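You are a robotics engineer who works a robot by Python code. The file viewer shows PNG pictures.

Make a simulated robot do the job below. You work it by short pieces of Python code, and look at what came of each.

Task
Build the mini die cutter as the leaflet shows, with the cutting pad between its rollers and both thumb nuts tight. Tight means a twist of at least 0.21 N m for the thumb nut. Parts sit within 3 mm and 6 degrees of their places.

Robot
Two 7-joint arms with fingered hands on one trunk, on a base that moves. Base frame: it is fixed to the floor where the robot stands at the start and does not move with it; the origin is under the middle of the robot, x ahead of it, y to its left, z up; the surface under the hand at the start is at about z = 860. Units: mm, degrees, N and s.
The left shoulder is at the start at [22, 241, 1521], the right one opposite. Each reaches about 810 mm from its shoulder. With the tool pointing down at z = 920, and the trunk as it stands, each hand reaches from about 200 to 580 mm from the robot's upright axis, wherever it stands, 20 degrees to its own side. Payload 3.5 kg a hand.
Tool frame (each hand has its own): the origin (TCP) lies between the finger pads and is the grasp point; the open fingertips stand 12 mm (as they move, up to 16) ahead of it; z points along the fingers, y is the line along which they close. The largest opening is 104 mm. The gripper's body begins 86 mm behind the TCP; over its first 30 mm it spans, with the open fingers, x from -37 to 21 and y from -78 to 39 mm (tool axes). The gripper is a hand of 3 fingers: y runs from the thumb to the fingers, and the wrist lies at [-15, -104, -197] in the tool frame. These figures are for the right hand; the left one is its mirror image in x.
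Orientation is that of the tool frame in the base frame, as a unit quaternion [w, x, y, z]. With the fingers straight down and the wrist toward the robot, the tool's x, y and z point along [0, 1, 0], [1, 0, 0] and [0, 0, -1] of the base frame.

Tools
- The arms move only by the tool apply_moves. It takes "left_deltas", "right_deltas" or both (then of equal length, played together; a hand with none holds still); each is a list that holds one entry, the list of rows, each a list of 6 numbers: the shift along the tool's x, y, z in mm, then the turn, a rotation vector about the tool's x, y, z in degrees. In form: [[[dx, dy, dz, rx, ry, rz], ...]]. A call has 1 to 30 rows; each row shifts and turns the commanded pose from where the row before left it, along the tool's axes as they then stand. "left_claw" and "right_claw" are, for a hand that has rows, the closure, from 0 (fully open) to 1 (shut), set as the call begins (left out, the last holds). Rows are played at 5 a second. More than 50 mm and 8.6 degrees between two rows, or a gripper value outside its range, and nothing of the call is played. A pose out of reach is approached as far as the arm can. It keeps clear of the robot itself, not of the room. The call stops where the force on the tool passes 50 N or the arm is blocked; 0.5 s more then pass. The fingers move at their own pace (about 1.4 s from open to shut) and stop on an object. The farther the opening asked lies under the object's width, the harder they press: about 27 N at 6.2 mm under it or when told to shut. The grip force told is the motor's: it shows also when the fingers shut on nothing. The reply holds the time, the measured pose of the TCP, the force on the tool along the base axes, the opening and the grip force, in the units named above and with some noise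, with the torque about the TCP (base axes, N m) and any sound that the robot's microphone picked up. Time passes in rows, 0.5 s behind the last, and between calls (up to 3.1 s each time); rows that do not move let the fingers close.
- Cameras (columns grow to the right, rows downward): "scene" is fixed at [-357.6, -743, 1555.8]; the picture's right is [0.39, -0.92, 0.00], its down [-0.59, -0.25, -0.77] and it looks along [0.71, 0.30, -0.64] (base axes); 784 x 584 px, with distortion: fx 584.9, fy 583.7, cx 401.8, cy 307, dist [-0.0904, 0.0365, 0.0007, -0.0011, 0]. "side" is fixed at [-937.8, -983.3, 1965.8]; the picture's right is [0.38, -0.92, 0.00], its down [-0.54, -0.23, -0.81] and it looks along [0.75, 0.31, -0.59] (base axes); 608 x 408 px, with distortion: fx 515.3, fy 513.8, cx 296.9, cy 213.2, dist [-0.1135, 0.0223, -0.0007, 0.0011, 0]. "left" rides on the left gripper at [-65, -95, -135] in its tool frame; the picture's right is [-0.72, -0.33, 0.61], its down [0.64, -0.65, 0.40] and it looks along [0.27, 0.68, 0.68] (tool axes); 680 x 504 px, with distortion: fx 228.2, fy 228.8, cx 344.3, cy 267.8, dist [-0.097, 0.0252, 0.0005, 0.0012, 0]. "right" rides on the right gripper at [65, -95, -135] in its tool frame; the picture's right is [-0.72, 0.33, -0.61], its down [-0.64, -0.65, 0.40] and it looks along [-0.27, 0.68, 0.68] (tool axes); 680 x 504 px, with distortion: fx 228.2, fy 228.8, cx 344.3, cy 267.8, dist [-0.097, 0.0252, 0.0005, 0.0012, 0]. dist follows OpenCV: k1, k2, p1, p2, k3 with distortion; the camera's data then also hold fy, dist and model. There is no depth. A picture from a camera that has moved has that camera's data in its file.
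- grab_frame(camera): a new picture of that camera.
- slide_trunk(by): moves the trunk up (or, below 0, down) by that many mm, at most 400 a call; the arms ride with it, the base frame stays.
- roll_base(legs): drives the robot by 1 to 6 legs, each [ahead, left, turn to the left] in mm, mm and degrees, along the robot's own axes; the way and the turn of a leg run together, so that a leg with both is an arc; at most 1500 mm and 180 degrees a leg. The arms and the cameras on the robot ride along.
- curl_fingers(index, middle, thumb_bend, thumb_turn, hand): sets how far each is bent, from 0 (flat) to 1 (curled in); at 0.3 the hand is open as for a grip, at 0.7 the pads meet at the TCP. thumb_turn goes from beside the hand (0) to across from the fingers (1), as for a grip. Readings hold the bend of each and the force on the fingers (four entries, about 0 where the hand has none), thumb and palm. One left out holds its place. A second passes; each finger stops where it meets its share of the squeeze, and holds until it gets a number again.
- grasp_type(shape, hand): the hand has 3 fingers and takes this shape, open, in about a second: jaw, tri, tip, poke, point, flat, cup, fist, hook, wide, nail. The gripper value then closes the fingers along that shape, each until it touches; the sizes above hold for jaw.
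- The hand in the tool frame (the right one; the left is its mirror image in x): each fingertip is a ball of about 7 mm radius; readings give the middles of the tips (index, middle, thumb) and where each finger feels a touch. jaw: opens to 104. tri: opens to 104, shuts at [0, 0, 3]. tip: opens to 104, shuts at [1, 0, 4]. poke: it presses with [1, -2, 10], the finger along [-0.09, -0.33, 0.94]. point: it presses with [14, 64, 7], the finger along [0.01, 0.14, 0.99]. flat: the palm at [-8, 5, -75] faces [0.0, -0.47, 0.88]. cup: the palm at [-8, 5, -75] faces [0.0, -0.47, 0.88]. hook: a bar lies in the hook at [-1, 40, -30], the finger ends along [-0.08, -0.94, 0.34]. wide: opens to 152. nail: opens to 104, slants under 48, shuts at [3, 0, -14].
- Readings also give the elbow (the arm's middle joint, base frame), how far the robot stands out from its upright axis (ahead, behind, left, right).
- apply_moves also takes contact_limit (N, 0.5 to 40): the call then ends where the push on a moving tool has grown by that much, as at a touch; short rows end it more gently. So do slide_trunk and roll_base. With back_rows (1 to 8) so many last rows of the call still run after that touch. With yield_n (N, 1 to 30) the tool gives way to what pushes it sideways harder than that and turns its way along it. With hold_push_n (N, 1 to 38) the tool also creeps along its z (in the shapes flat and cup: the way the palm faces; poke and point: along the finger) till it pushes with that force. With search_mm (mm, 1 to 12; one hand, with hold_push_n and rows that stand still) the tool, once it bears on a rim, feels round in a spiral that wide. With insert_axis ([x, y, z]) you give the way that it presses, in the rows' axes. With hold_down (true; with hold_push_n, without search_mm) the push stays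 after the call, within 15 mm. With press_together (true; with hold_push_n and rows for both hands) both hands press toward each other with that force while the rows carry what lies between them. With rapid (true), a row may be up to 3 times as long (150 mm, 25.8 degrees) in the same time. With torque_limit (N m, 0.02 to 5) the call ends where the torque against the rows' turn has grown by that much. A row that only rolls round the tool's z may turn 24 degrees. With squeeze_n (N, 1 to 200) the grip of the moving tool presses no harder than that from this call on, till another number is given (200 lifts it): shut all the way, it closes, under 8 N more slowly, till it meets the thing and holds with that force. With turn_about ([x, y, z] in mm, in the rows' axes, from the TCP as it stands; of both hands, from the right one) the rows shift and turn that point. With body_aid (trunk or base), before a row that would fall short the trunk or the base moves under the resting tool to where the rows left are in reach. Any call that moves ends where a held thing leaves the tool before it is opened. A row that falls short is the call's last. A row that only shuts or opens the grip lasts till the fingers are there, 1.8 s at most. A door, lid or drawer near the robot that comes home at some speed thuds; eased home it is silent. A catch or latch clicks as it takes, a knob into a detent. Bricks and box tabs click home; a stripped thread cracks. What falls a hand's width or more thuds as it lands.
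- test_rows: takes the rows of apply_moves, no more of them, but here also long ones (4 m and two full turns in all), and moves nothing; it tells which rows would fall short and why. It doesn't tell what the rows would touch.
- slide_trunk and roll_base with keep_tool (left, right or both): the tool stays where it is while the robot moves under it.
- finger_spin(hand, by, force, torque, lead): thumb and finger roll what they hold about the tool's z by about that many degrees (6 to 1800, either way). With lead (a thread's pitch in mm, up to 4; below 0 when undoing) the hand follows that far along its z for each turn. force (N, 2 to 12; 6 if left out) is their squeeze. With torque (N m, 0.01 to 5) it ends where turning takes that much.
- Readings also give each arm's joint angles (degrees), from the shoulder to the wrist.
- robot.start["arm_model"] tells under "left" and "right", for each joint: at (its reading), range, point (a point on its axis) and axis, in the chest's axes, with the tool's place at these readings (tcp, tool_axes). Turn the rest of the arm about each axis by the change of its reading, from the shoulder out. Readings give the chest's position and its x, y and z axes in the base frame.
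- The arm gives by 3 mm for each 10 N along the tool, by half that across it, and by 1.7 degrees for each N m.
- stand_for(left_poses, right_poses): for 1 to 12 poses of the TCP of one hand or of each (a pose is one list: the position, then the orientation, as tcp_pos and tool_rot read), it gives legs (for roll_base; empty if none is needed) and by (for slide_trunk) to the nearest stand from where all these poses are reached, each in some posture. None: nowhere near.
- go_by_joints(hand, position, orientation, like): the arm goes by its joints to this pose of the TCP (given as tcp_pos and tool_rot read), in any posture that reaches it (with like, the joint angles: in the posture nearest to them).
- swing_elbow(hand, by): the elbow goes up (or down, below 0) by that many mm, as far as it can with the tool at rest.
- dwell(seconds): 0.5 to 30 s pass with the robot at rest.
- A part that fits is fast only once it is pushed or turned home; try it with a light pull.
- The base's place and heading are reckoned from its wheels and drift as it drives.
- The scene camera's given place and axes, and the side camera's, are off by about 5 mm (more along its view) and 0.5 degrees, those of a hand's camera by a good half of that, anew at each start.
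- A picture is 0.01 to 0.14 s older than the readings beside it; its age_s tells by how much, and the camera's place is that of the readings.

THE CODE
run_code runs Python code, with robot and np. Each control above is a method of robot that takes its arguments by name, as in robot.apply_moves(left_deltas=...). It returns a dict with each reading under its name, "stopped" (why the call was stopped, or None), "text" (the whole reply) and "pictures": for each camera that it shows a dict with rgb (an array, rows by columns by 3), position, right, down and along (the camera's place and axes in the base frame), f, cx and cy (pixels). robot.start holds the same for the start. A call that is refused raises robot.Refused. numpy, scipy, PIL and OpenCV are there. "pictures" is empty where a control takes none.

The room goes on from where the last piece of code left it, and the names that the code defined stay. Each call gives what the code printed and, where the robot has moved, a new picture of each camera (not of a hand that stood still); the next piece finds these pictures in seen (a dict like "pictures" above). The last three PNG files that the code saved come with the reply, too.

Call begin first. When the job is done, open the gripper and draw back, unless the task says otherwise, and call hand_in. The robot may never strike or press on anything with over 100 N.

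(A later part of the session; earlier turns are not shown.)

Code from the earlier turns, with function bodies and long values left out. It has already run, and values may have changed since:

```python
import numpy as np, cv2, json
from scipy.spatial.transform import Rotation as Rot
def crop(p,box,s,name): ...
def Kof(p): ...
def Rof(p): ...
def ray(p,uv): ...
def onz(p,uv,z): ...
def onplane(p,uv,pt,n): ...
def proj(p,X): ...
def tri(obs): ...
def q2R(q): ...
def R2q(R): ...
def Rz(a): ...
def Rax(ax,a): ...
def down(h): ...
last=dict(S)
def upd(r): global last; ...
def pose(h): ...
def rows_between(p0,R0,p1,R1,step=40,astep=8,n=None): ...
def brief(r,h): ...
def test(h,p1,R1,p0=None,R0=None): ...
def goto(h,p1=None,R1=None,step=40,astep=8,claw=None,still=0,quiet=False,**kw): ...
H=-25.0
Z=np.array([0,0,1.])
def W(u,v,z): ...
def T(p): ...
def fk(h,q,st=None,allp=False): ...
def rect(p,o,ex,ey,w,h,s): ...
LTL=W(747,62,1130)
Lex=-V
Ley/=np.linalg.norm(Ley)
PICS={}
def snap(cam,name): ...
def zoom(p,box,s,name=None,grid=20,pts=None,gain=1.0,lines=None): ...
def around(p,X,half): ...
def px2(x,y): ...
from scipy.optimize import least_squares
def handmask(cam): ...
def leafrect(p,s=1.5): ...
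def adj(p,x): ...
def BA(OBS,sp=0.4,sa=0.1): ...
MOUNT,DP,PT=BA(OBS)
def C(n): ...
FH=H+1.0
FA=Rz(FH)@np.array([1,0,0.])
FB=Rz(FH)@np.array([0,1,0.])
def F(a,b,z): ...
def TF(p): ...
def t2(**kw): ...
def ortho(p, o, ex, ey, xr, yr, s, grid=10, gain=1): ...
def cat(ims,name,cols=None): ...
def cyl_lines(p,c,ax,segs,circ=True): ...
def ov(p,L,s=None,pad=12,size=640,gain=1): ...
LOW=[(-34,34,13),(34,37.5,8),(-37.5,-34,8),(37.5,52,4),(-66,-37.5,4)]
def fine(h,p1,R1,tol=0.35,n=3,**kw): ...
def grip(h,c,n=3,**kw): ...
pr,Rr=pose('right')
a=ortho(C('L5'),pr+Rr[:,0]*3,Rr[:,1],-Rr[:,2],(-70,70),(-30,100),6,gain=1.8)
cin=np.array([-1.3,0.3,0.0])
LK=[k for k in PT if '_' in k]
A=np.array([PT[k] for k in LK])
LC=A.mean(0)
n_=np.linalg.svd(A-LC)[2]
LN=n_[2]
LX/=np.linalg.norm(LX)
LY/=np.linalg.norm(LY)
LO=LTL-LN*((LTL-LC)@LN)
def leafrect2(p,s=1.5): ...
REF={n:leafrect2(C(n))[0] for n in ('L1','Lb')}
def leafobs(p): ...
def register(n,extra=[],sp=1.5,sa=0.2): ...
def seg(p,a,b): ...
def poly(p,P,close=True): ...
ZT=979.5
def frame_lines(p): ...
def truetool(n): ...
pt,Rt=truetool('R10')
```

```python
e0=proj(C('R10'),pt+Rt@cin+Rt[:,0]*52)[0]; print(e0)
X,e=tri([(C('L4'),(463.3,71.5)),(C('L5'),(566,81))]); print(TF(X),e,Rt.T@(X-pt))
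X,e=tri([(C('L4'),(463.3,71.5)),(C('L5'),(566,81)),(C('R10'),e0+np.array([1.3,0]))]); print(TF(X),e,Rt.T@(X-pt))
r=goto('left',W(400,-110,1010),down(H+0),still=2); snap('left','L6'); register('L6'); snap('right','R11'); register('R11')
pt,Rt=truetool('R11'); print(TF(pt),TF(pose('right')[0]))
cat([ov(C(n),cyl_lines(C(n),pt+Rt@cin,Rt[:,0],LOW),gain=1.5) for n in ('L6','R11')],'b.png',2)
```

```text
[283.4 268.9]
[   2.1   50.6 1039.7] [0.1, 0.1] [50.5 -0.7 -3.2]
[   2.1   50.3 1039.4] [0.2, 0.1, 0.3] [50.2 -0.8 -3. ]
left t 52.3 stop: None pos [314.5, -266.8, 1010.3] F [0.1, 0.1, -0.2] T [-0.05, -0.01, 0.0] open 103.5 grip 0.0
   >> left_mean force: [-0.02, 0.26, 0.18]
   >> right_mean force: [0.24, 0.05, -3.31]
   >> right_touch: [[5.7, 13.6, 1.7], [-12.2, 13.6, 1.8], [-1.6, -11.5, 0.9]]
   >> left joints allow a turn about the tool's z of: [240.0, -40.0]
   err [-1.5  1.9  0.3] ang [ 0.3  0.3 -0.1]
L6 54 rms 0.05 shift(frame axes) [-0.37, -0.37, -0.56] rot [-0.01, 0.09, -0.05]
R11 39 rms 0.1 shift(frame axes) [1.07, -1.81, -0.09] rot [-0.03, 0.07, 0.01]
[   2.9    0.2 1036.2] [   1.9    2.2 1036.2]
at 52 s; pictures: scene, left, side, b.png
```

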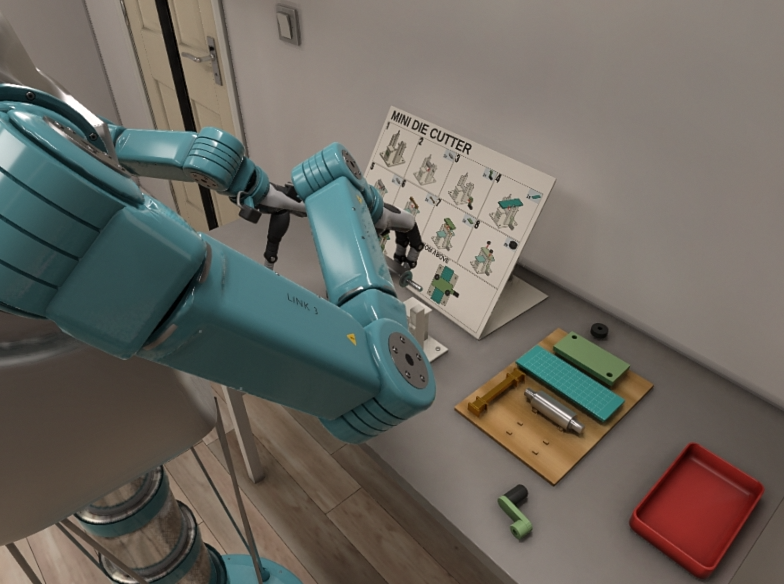

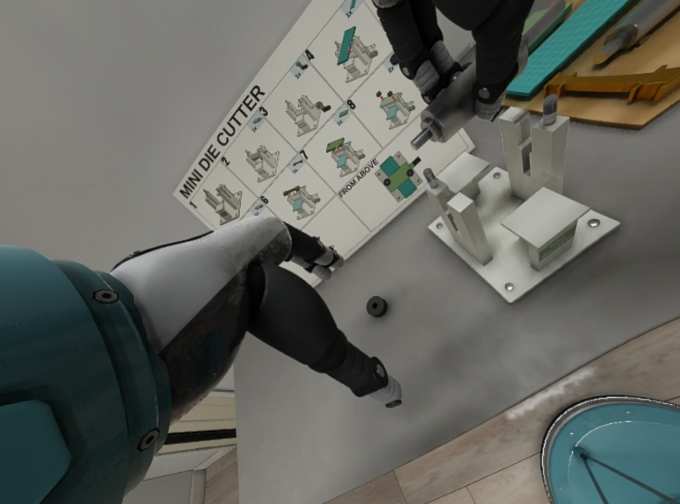

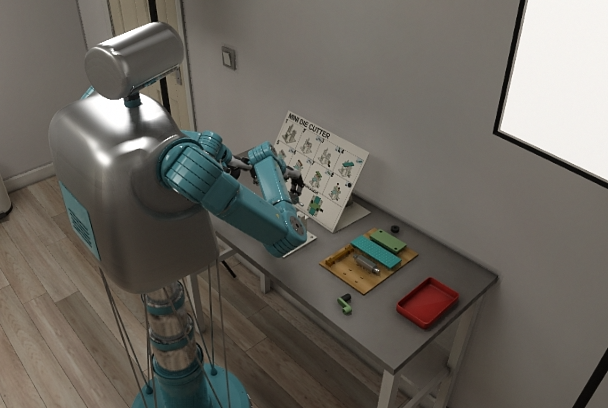

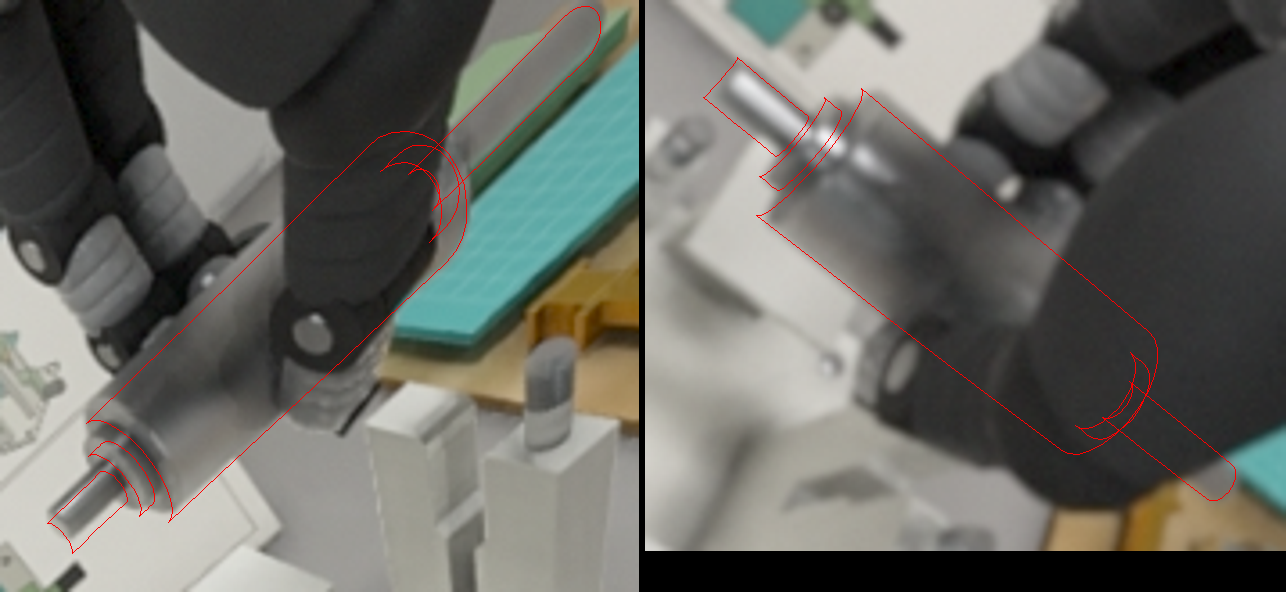

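```python
eL=np.array([50.3,-0.8,-3.1]);eR=np.array([-67.5,1.2,0.3])
axh=(eL-eR)/np.linalg.norm(eL-eR); cin=eL-axh*52
print(cin,np.round(axh,3).tolist())
def circ(p,c,ax,r):
    ax=np.array(ax,float)/np.linalg.norm(ax); e1=np.cross(ax,[.3,.5,.8]);e1/=np.linalg.norm(e1);e2=np.cross(ax,e1)
    return proj(p,[c+r*(e1*np.cos(t)+e2*np.sin(t)) for t in np.linspace(0,2*np.pi,33)])
def rl(p,c,ax,M=LOW): return cyl_lines(p,c,ax,M)+[circ(p,c+ax*s,ax,r) for s,r in ((34,13),(37.5,M[1][2]),(52,M[3][2]))]
cat([ov(C(n),rl(C(n),pt+Rt@cin,Rt@axh),gain=1.5) for n in ('L6','R11','L4','L5')],'b.png',2)
```

```text
[-1.7  0.1 -1.6] [0.999, -0.017, -0.029]
at 52 s; pictures: b.png
```

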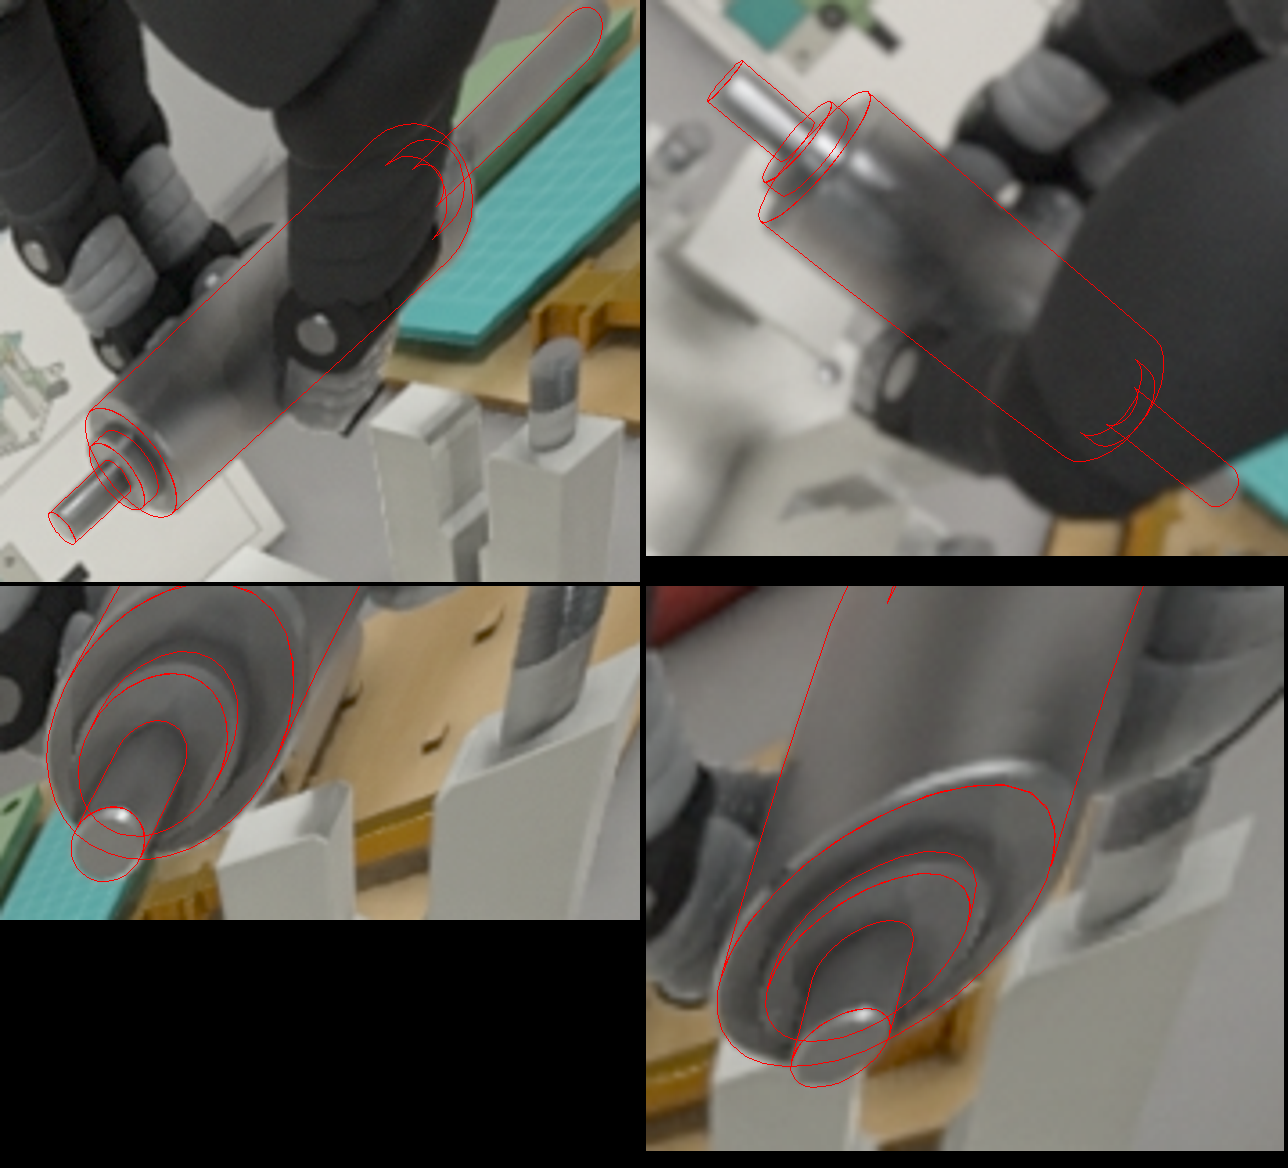

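```python
a=ortho(C('L6'),pt,Rt[:,1],-Rt[:,2],(-70,70),(-30,90),6,gain=1.8)
a.save('a.png')
def Ralign(a,b):
    a=np.array(a,float)/np.linalg.norm(a);b=np.array(b,float)/np.linalg.norm(b);c=np.cross(a,b)
    return Rot.from_rotvec(c/max(np.linalg.norm(c),1e-9)*np.arctan2(np.linalg.norm(c),a@b)).as_matrix()
cnt=[0]
def look(h):
    cnt[0]+=1; n=h[0].upper()+'x%d'%cnt[0]; snap(h,n); register(n); return n
def servo(h,p1,R1,n=2,tol=0.3,**kw):
    for i in range(n+1):
        nm=look(h); pt,Rt=truetool(nm); p,R=pose(h)
        e=np.array(p1)-pt; ea=Rot.from_matrix(R1@Rt.T)
        print('  true err',np.round(-(TF(p1)-TF(pt)),2).tolist(),round(float(np.degrees(ea.magnitude())),2),'F',last[h+'_ft_force'])
        if i==n or (np.linalg.norm(e)<tol and np.degrees(ea.magnitude())<0.25): break
        r=goto(h,p+e,ea.as_matrix()@R,still=1,quiet=True,**kw)
        if r['stopped']: print('STOP',r['stopped']); break
    return nm
Rl=Ralign(down(FH)@axh,FB)@down(FH)
nm=servo('right',F(0,0,1005)-Rl@cin,Rl)
```

```text
Rx1 39 rms 0.1 shift(frame axes) [1.04, -1.8, -0.1] rot [-0.03, 0.07, 0.01]
  true err [2.99, -1.4, 32.83] 2.1 F [-0.2, 1.1, -3.5]
Rx2 39 rms 0.1 shift(frame axes) [0.53, -0.73, 0.22] rot [0.04, -0.07, 0.01]
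  true err [-1.55, 0.83, -1.46] 0.54 F [0.9, 0.0, -3.2]
Rx3 38 rms 0.1 shift(frame axes) [0.83, -0.36, -0.27] rot [0.05, -0.09, -0.03]
  true err [0.46, 0.81, -0.03] 0.4 F [0.8, 0.0, -3.7]
at 54 s; pictures: scene, right, side, a.png
```

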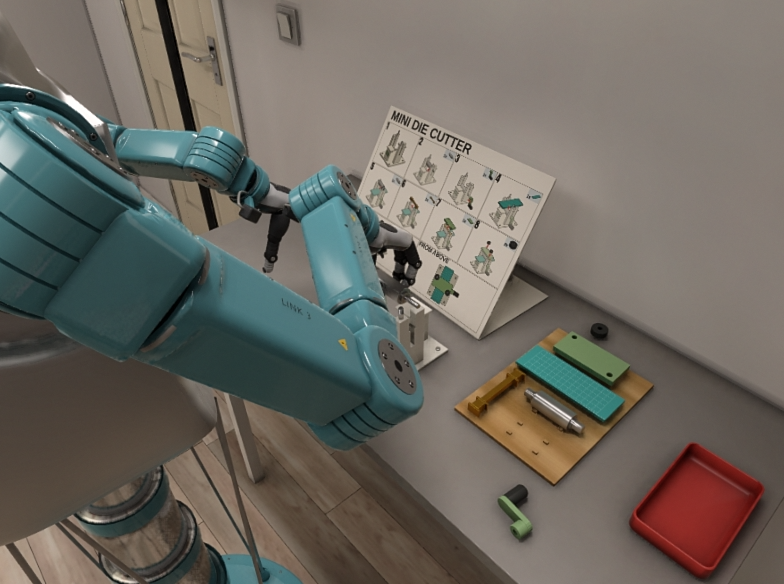

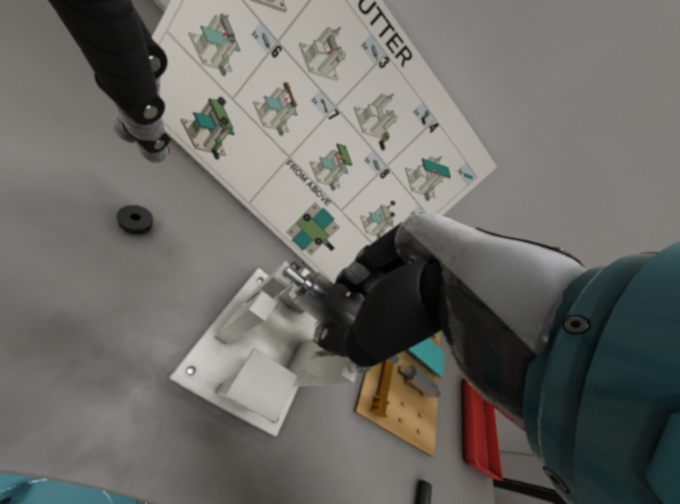

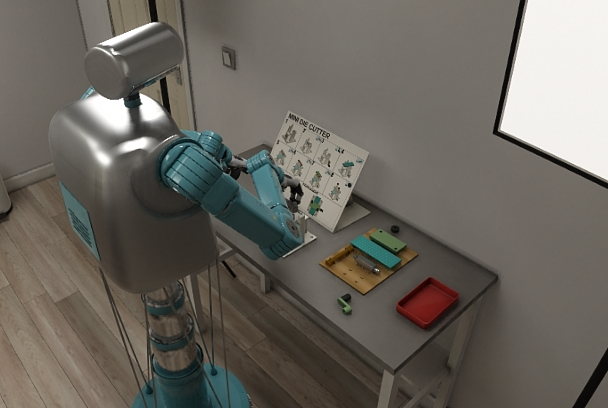

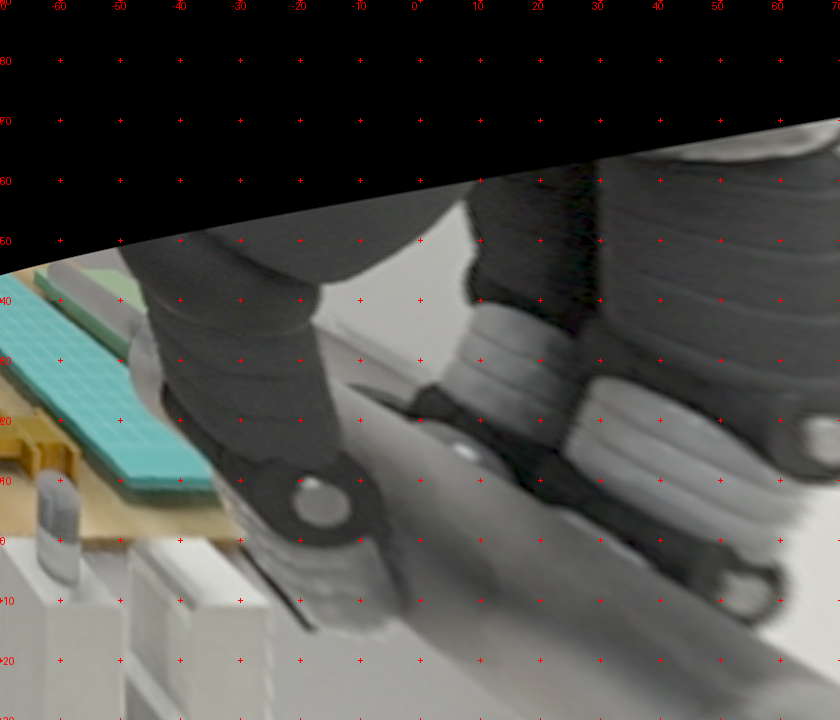

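```python
r=goto('left',W(440,-70,1000),down(H-5),still=1)
nm=servo('right',F(0,0,992)-Rl@cin,Rl,n=2,contact_limit=5)
p,R=pose('right')
r=goto('right',p-Z*22,R,step=3,contact_limit=5,still=2)
nm=look('right'); pt,Rt=truetool(nm); print(TF(pt+Rt@cin))
nl=look('left')
cat([ov(C(n),rl(C(n),pt+Rt@cin,Rt@axh),gain=1.5,pad=30) for n in (nl,nm)],'b.png',2)
```

```text
left t 55.1 stop: None pos [368.7, -248.5, 1000.4] F [-0.1, 0.2, 0.8] T [0.01, 0.03, 0.02] open 103.5 grip 0.0
   >> right_touch: [[5.0, 14.0, 2.7], [-12.1, 14.0, 1.6], [-1.4, -12.5, 1.2]]
   >> left joints allow a turn about the tool's z of: [210.0, -60.0]
   err [-0.5  0.9  0.4] ang [-0.1 -0.5  0.2]
Rx4 38 rms 0.1 shift(frame axes) [0.9, -0.29, -0.26] rot [0.05, -0.08, -0.04]
  true err [0.6, 0.44, 12.81] 0.4 F [-0.6, 0.2, -2.3]
Rx5 38 rms 0.1 shift(frame axes) [1.21, -1.09, -0.13] rot [0.04, -0.07, -0.08]
  true err [0.38, -1.42, 0.24] 0.27 F [-0.2, 0.0, -3.7]
Rx6 37 rms 0.09 shift(frame axes) [-0.05, 0.19, 0.12] rot [0.12, -0.13, -0.06]
  true err [-0.42, 1.02, -1.56] 0.39 F [0.0, 0.2, -3.4]
right t 59.1 stop: None pos [296.4, -438.1, 969.0] F [0.9, 0.1, -2.9] T [0.02, -0.03, 0.0] open 20.4 grip 27.2
   >> left_mean force: [-0.28, 0.09, -0.27]
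   >> right_mean force: [0.73, -0.22, -3.41]
   >> right_touch: [[5.2, 13.6, 1.5], [-11.5, 14.1, 2.0], [-1.0, -11.6, 0.9]]
   >> right joints allow a turn about the tool's z of: [60.0, -140.0]
   err [0.  0.1 2.2] ang [-0.2  0.  -0.2]
Rx7 35 rms 0.09 shift(frame axes) [0.26, 0.27, 0.66] rot [0.08, -0.14, -0.06]
[ -0.2   1.2 971.2]
Lx8 54 rms 0.04 shift(frame axes) [-0.57, 0.39, -0.23] rot [-0.07, -0.04, -0.0]
at 59 s; pictures: scene, right, left, side, b.png
```

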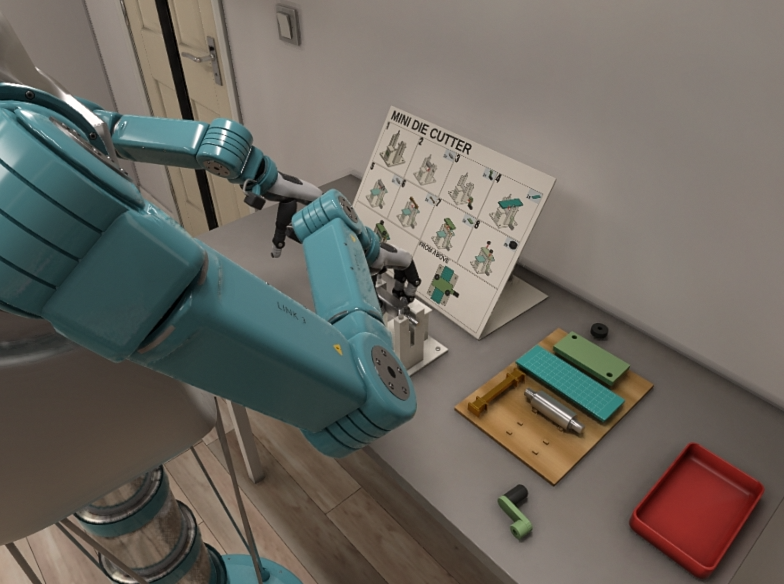

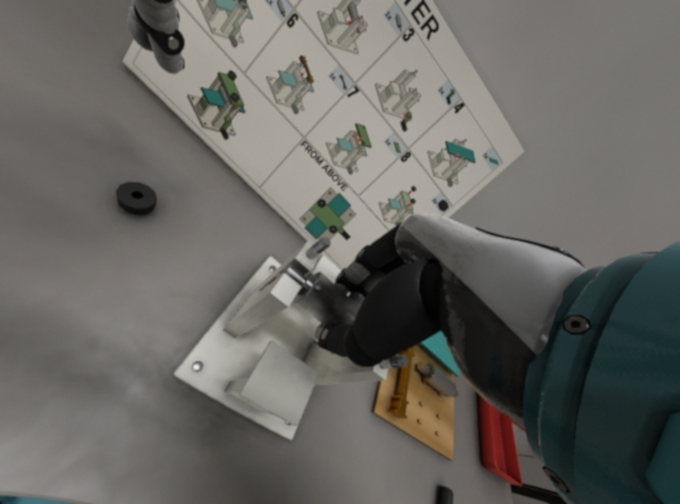

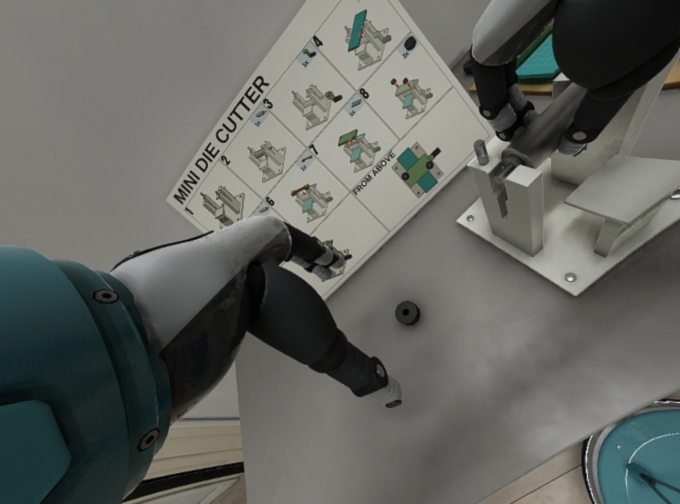

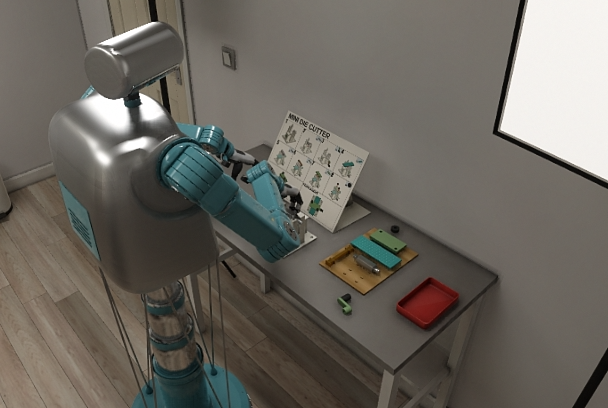

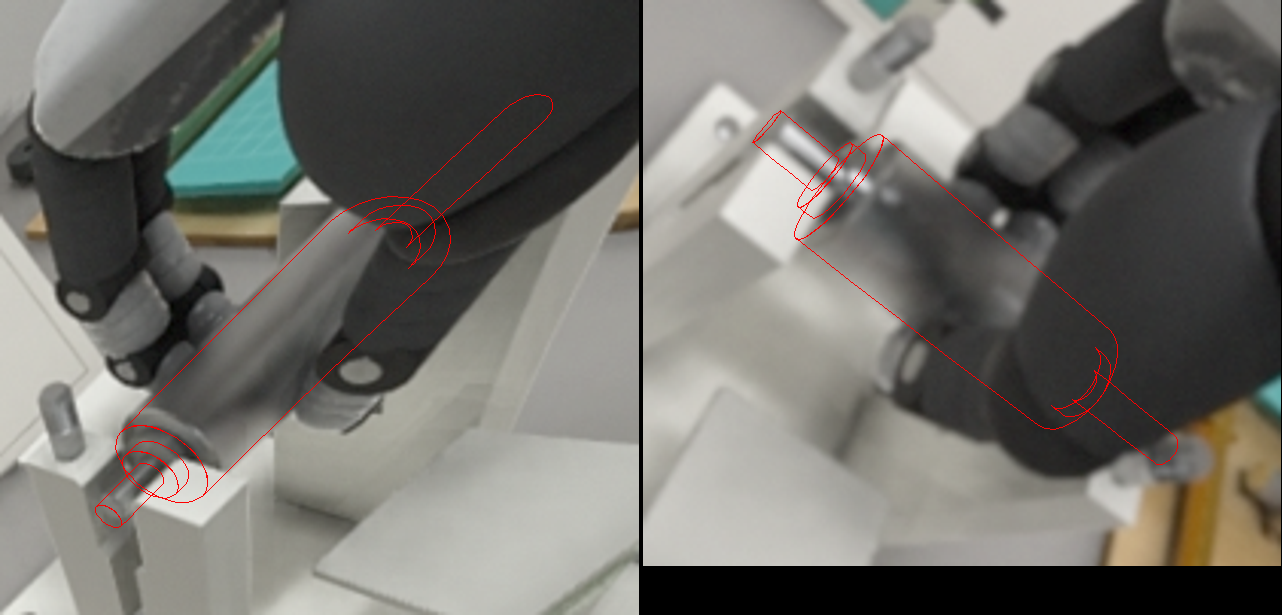

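```python
p,R=pose('right'); c=p+R@cin
R2=Rax(FB,-8)@R
r=goto('right',c-Z*12-FB*0.6-R2@cin,R2,step=3,astep=2,contact_limit=5,still=1)
nm=look('right'); pt,Rt=truetool(nm); print(TF(pt+Rt@cin),Rt[:,2]@FA)
p,R=pose('right'); e=F(0,0.3,938)-(pt+Rt@cin)
r=goto('right',p+e,R,step=3,contact_limit=5,still=2)
nm=look('right'); pt,Rt=truetool(nm); print(TF(pt+Rt@cin))
```

```text
right t 60.7 stop: None pos [294.9, -436.5, 957.0] F [0.4, 0.1, -3.5] T [0.0, 0.01, -0.02] open 20.3 grip 27.2
   >> right_touch: [[5.4, 13.8, 0.9], [-12.1, 14.0, 2.7], [-1.2, -11.8, 1.8]]
   >> right joints allow a turn about the tool's z of: [60.0, -160.0]
   err [-1.5  2.2 -0. ] ang [ 0.4  0.2 -0.1]
Rx9 40 rms 0.1 shift(frame axes) [-0.47, -1.47, -0.09] rot [0.02, -0.18, 0.04]
[ -3.3   0.3 958.2] 0.13212705040889153
right t 62.6 stop: None pos [298.3, -438.7, 936.8] F [-1.6, 1.0, -2.4] T [0.0, -0.02, -0.01] open 20.0 grip 27.1
   >> left_mean force: [-0.42, 0.13, -0.3]
   >> right_mean force: [-3.29, 0.81, -2.79]
   >> right_touch: [[5.5, 12.2, 0.7], [-12.5, 13.2, 1.3], [-1.2, -11.7, -0.8]]
   >> right joints allow a turn about the tool's z of: [50.0, -150.0]
   err [ 0.4 -0.9 -0. ] ang [-0.1  0.1  0.2]
Rx10 37 rms 0.15 shift(frame axes) [0.7, -2.05, -0.05] rot [-0.1, -0.15, 0.0]
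[  1.6  -1.2 938. ]
at 63 s; pictures: scene, right, side
```

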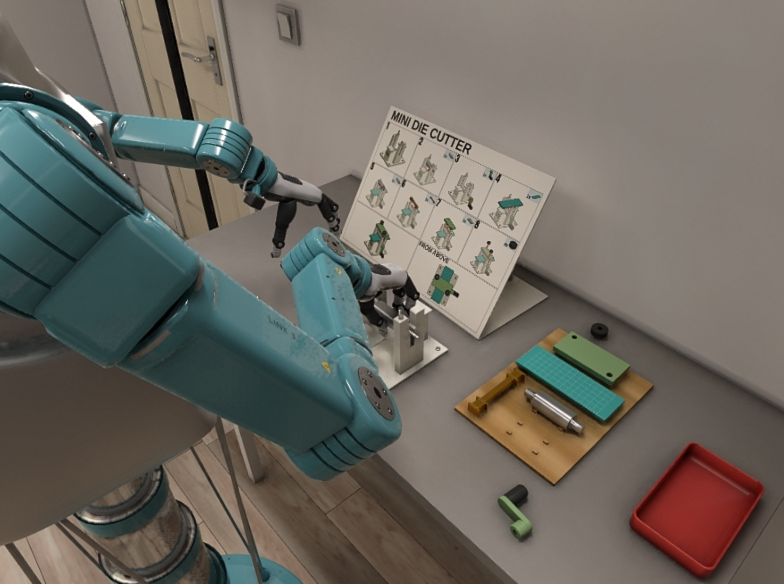

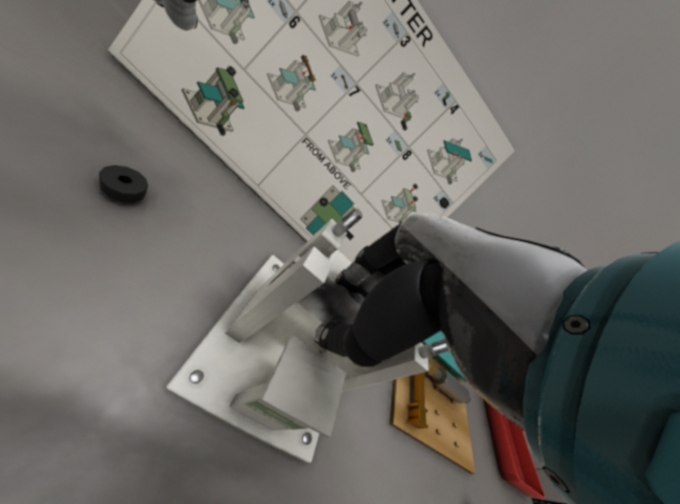

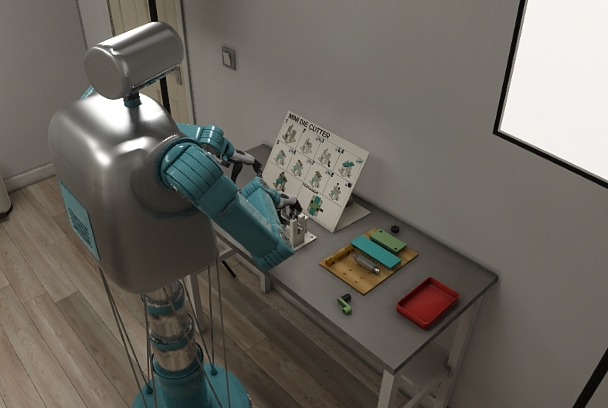

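```python
p,R=pose('right')
r=goto('right',p-Z*19-FA*0.6+FB*0.4,R,step=2,contact_limit=4,still=2)
nm=look('right'); pt,Rt=truetool(nm); print(TF(pt+Rt@cin))
nl=look('left')
cat([ov(C(n),rl(C(n),pt+Rt@cin,Rt@axh),gain=1.5,pad=30) for n in (nl,nm)],'b.png',2)
```

```text
right t 64.2 stop: stopped in row 5 (right hand): the force on the tool changed by as much as was asked; the commanded pose now lies on the row's line, as far along as the tool got pos [298.4, -438.4, 932.1] F [-0.5, 1.3, -2.6] T [-0.03, -0.04, 0.01] open 19.7 grip 27.0
   >> right_touch: [[5.0, 12.2, 0.8], [-12.1, 15.9, 1.1], [-0.9, -12.0, -1.2]]
   >> right joints allow a turn about the tool's z of: [50.0, -70.0]
   >> stopped in row 5 (right hand): the force on the tool changed by as much as was asked; the commanded pose now lies on the row's line, as far along as the tool got
   err [ 0.5 -0.3 14.3] ang [-0.2 -0.4 -0.2]
Rx11 38 rms 0.5 shift(frame axes) [0.87, -1.03, 0.65] rot [-0.03, -0.13, -0.07]
[  1.9   0.2 934.1]
Lx12 55 rms 0.04 shift(frame axes) [-0.55, 0.42, -0.24] rot [-0.07, -0.03, -0.0]
at 64 s; pictures: scene, right, side, b.png
```

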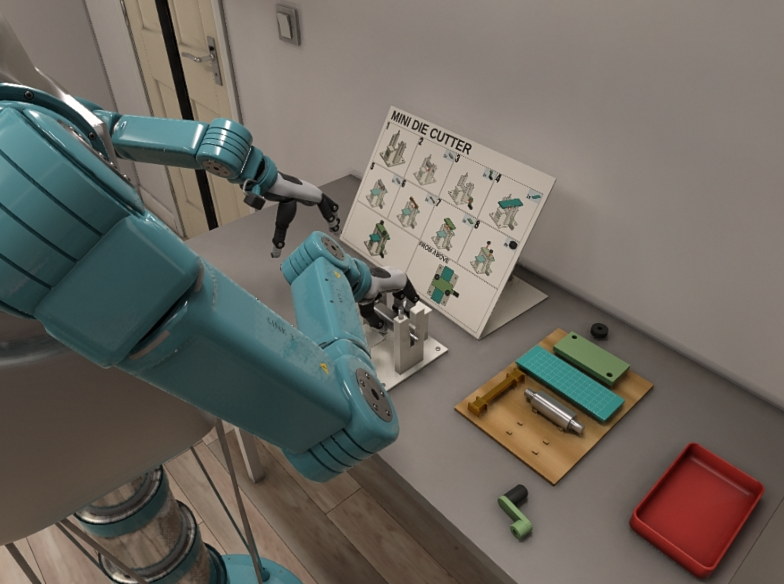

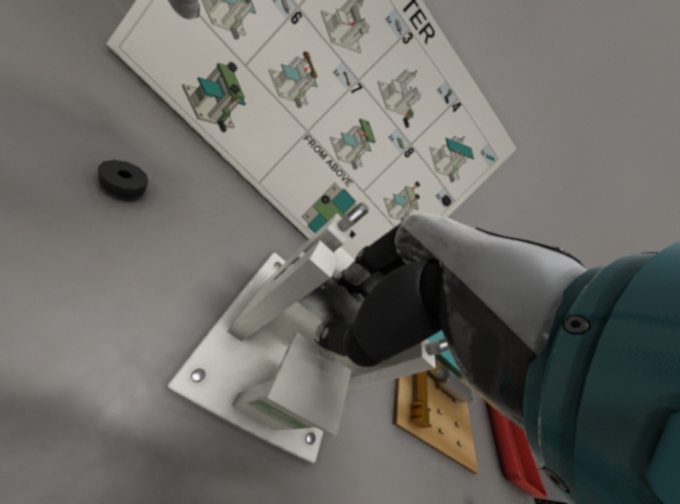

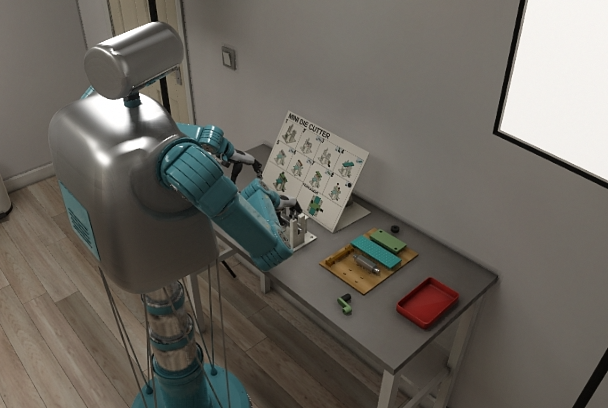

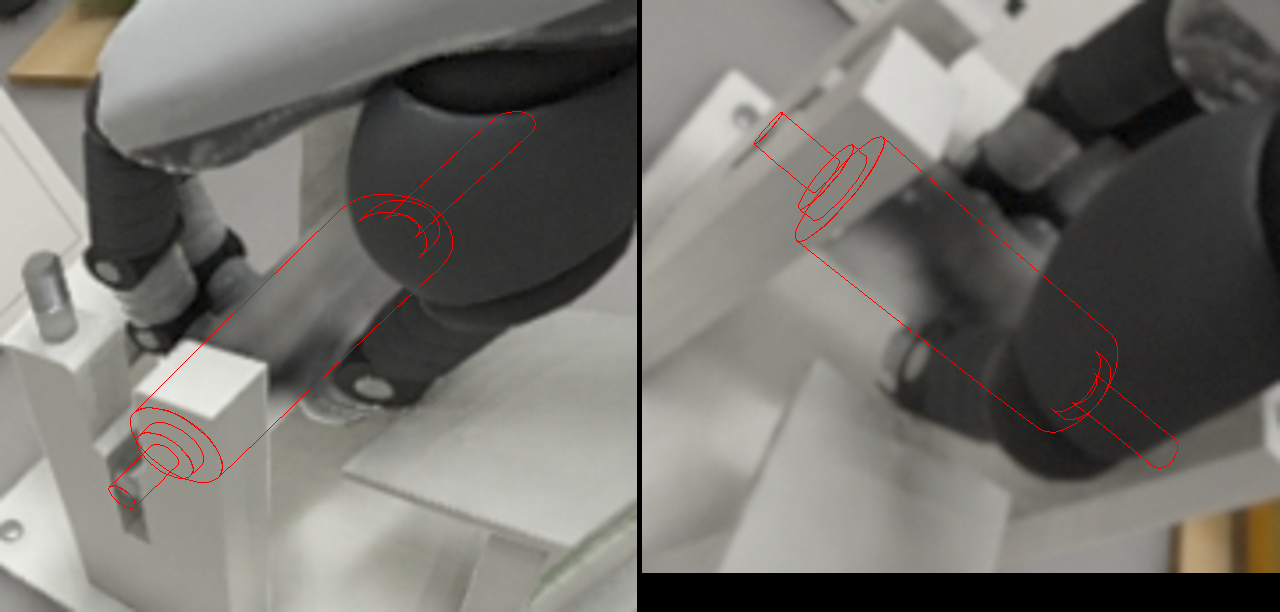

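```python
p,R=pose('right'); c=p+R@cin
R2=Rax(FB,-12)@R
r=goto('right',c+Z*1-R2@cin,R2,step=3,astep=1.5,contact_limit=6,still=2)
p,R=pose('right')
r=goto('right',p-Z*15,R,step=2,contact_limit=4,still=2)
nm=look('right'); pt,Rt=truetool(nm); print(TF(pt+Rt@cin))
nl=look('left')
cat([ov(C(n),rl(C(n),pt+Rt@cin,Rt@axh),gain=1.5,pad=30) for n in (nl,nm)],'b.png',2)
```

```text
right t 66.5 stop: None pos [298.7, -438.8, 932.9] F [-1.4, 2.5, -3.4] T [-0.01, -0.02, -0.06] open 19.4 grip 27.4
   >> left_mean force: [-0.12, -0.06, 0.34]
   >> right_mean force: [-0.67, 1.82, -3.15]
   >> right_touch: [[4.5, 12.2, -0.3], [-10.5, 12.4, 1.1], [-1.1, -10.4, -1.6]]
   >> right joints allow a turn about the tool's z of: [50.0, -100.0]
   err [-0.  -0.3 -0.3] ang [0.3 0.1 0. ]
right t 68.7 stop: stopped in row 8 (right hand): the force on the tool changed by as much as was asked; the commanded pose now lies on the row's line, as far along as the tool got pos [301.3, -439.0, 922.5] F [3.7, 2.4, -2.9] T [-0.03, 0.11, -0.01] open 6.4 grip 26.7
   >> right_touch: [[7.5, 17.1, -24.2], -, [-1.3, -7.6, -22.6]]
   >> right joints allow a turn about the tool's z of: [50.0, -100.0]
   >> stopped in row 8 (right hand): the force on the tool changed by as much as was asked; the commanded pose now lies on the row's line, as far along as the tool got
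   err [ 2.6 -0.2  4.6] ang [-0.1  0.2 -0.3]
Rx13 40 rms 0.08 shift(frame axes) [0.95, -1.02, 0.74] rot [-0.01, -0.07, 0.01]
[  4.7   0.8 924.7]
Lx14 55 rms 0.05 shift(frame axes) [-0.61, 0.44, -0.26] rot [-0.07, -0.03, -0.0]
at 69 s; pictures: scene, right, side, b.png
```

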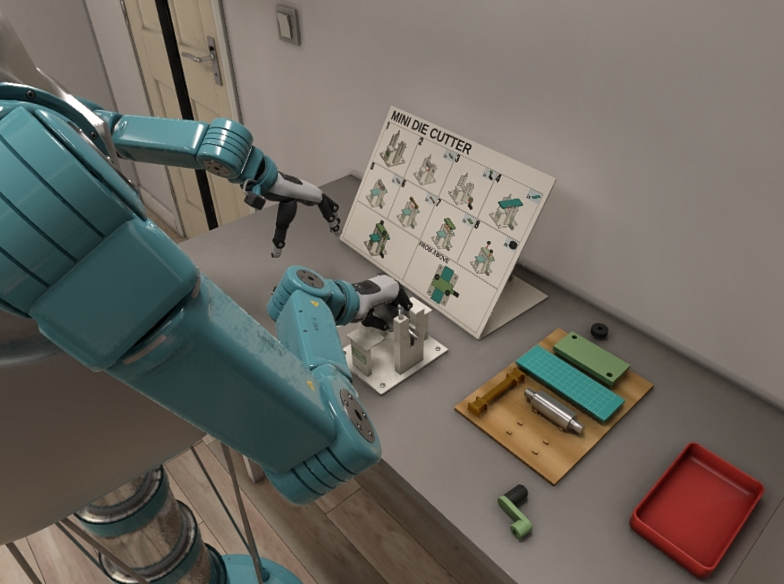

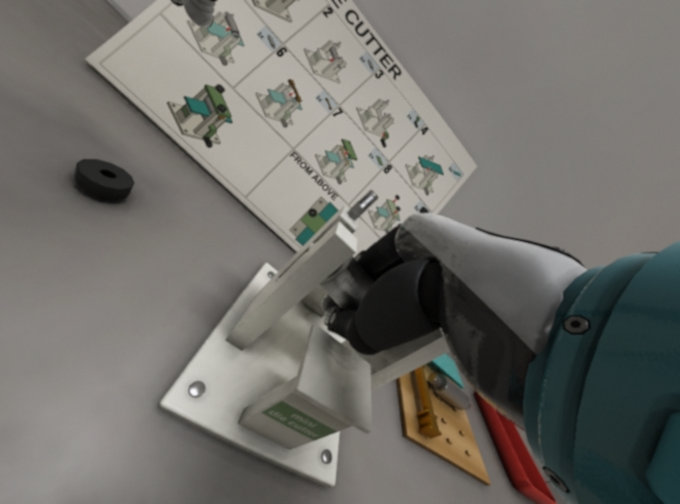

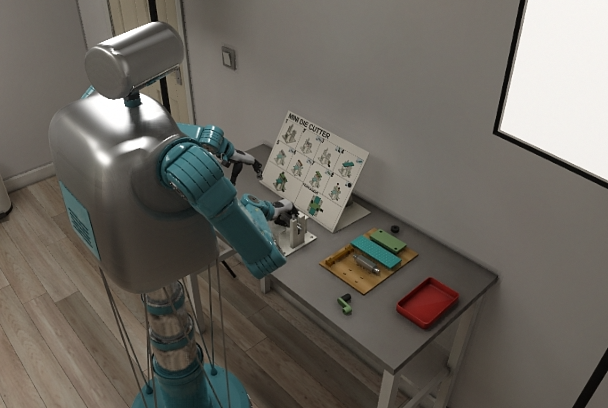

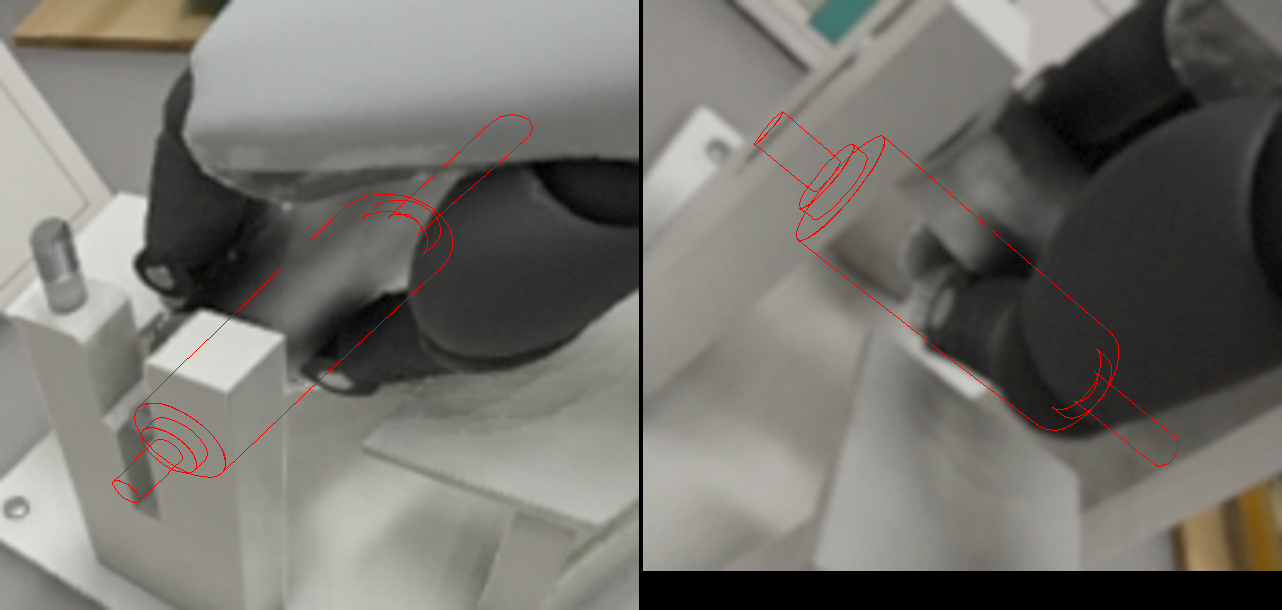

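```python
p,R=pose('right')
def cl(o): return float(np.clip(1-o/103.5,0,1))
r=goto('right',p+Z*4-FA*1,R,step=2,claw=cl(13),still=2); print(r['right_finger forces'])
r=goto('right',p+Z*8-FA*2.5,R,step=2,claw=cl(19),still=2); print(r['right_finger forces'])
r=goto('right',p+Z*11-FA*3.5,R,step=2,claw=cl(24),still=2); print(r['right_finger forces'])
nl=look('left'); zoom(PICS[nl],(440,40,640,260),5,'b.png',grid=0,gain=1.3)
```

```text
right t 70.1 stop: None pos [300.9, -439.8, 925.2] F [2.1, 0.6, -2.5] T [0.02, 0.05, 0.02] open 13.4 grip 0.1
   >> left_mean force: [0.07, -0.2, 0.1]
   >> right_mean force: [1.93, 0.18, -2.29]
   >> right_touch: [[6.6, 17.6, -18.8], [-13.5, 11.2, -8.5], [-1.7, -6.4, -15.0]]
   >> right joints allow a turn about the tool's z of: [50.0, -100.0]
   err [ 0.5 -1.2 -1.3] ang [-0.5 -0.1  0.4]
[1.8, 0.6, 0.0, 0.1, 1.0, 0.1]
right t 71.7 stop: None pos [299.7, -439.5, 935.9] F [6.5, -4.0, 6.7] T [0.16, 0.29, -0.01] open 19.9 grip 0.0
   >> left_mean force: [0.22, 0.23, -0.14]
   >> right_mean force: [6.81, -4.08, 6.11]
   >> right_touch: [[5.2, 11.7, 1.0], [-9.8, 11.0, 2.5], [0.0, -32.8, -10.2]]
   >> right joints allow a turn about the tool's z of: [50.0, -100.0]
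   err [ 0.7 -1.5  5.4] ang [-0.1 -0.1 -0.2]
[1.3, 1.3, 0.0, 0.0, 16.0, 0.1]
right t 73.0 stop: None pos [300.4, -438.9, 936.7] F [10.9, -6.3, 8.8] T [0.17, 0.32, 0.03] open 24.6 grip 0.1
   >> left_mean force: [-0.13, 0.19, 0.0]
   >> right_mean force: [10.11, -6.19, 9.43]
   >> right_touch: [[4.8, 14.7, -0.1], [-10.6, 13.0, 2.3], [-0.6, -27.5, -8.2]]
   >> right joints allow a turn about the tool's z of: [50.0, -100.0]
   err [ 2.3 -1.3  3.2] ang [ 0.4 -0.   0. ]
[0.2, 0.8, 0.0, 0.1, 22.8, 0.0]
Lx15 54 rms 0.05 shift(frame axes) [-0.55, 0.09, -0.71] rot [-0.07, 0.05, -0.0]
at 73 s; pictures: scene, right, side, b.png
```

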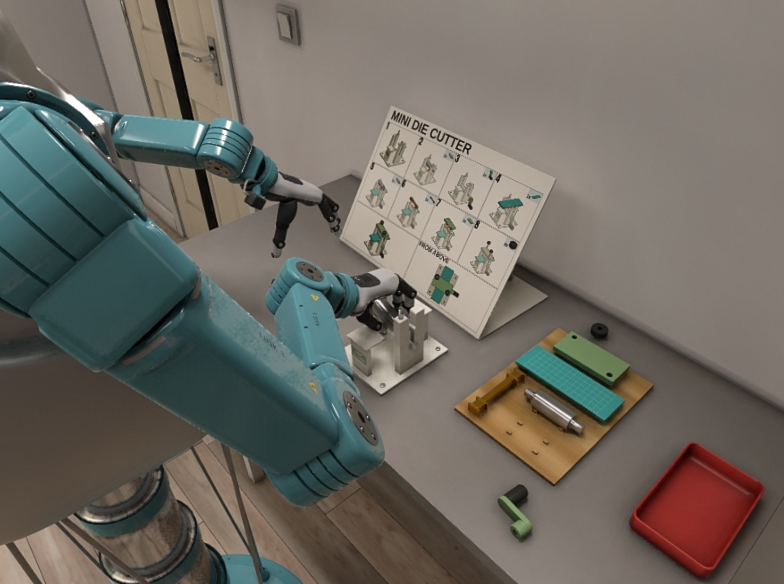

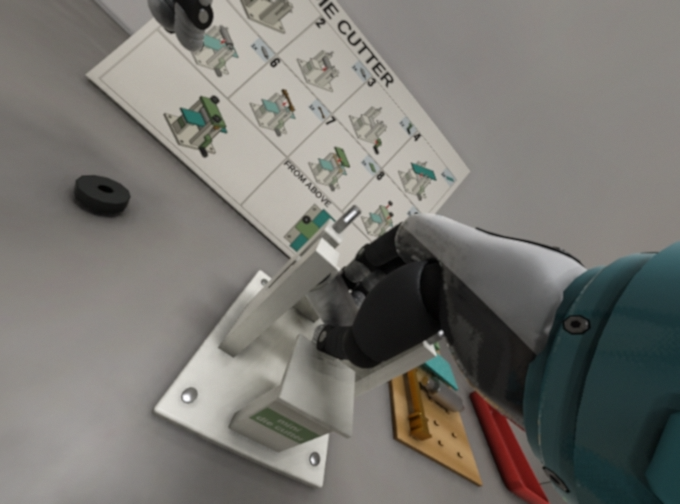

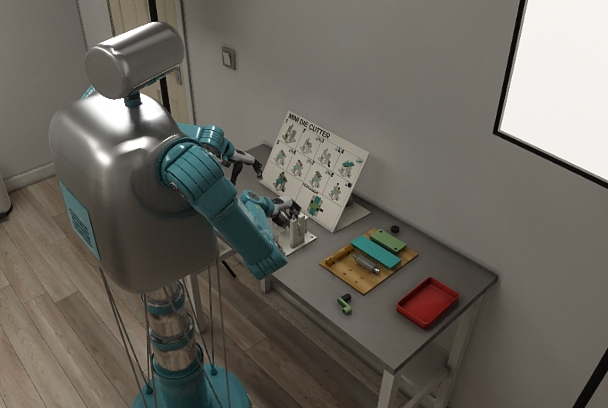

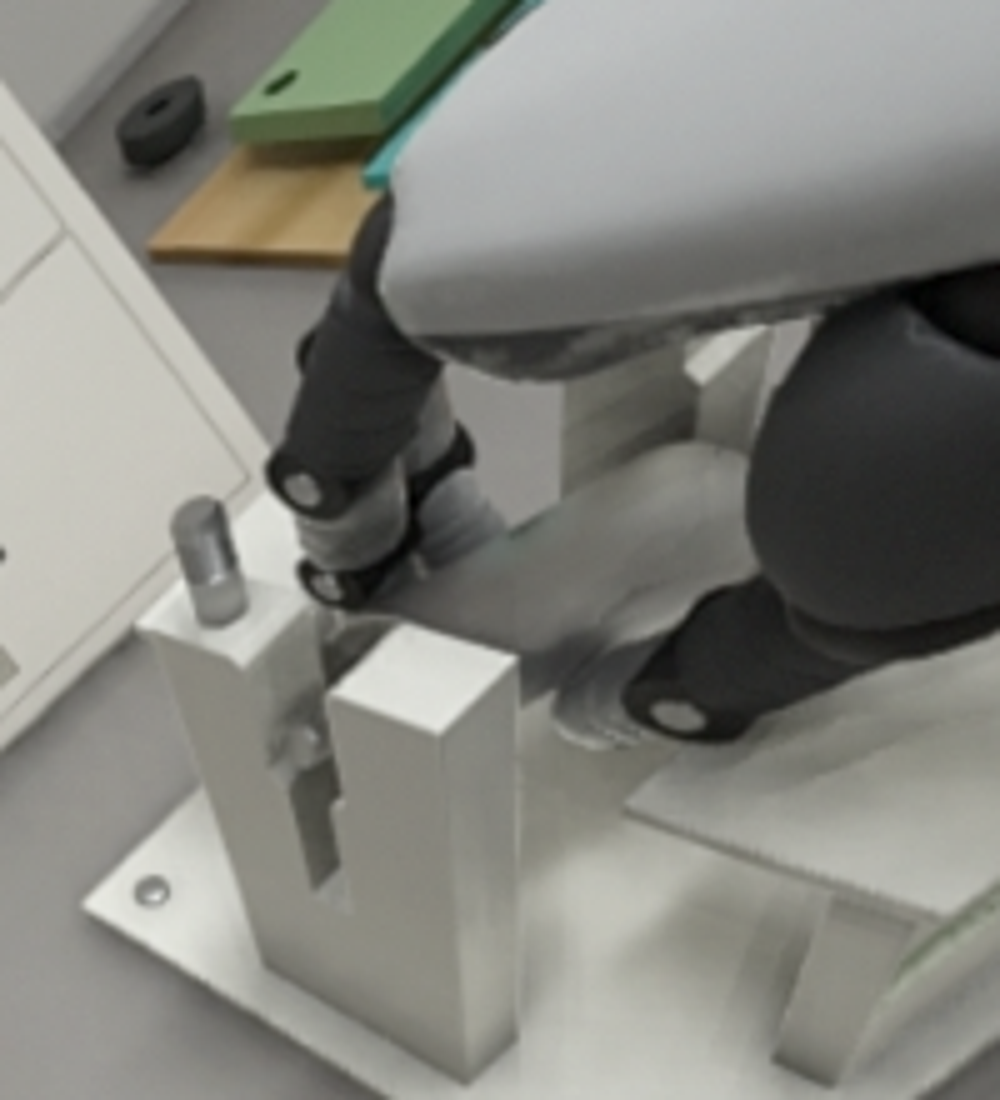

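```python
p,R=pose('right')
r=goto('right',p+Z*2,Rax(FB,9)@R,step=2,astep=2,still=2); print(r['right_finger forces'],r['right_fingertips'])
nm=look('right'); nl=look('left'); sc1=snap('scene','S1')
pt,Rt=truetool(nm); print(TF(pt))
a=ortho(C(nl),F(0,52.2,0),-FA,Z,(-35,35),(900,1000),8,gain=1.2)
cat([a,zoom(sc1,(380,290,440,370),10,grid=10,gain=1.3)],'b.png')
zoom(PICS[nm],(260,200,460,400),5,'c.png',grid=0,gain=1.5)
```

```text
right t 74.8 stop: None pos [299.0, -439.5, 932.9] F [9.5, -4.7, 1.6] T [0.09, 0.08, -0.01] open 24.0 grip 0.0
   >> left_mean force: [0.01, 0.06, -0.09]
   >> right_mean force: [9.88, -5.97, 1.88]
   >> right_touch: [-, [-10.2, 23.4, 4.8], [0.9, -29.5, -4.8]]
   >> right joints allow a turn about the tool's z of: [50.0, -80.0]
   err [-1.4 -0.6 -5.8] ang [-0.3 -0.4 -0.2]
[0.0, 0.7, 0.1, 0.0, 17.3, 0.1] [[6.7, 19.3, 3.7], [-10.7, 19.1, 3.0], [0.6, -20.3, 3.2]]
Rx16 38 rms 0.61 shift(frame axes) [0.1, -0.86, 0.23] rot [0.04, -0.25, -0.02]
Lx17 53 rms 0.05 shift(frame axes) [-0.53, 0.14, -0.66] rot [-0.09, 0.06, 0.0]
[  2.4   1.6 932.7]
at 75 s; pictures: scene, right, side, b.png, c.png
```

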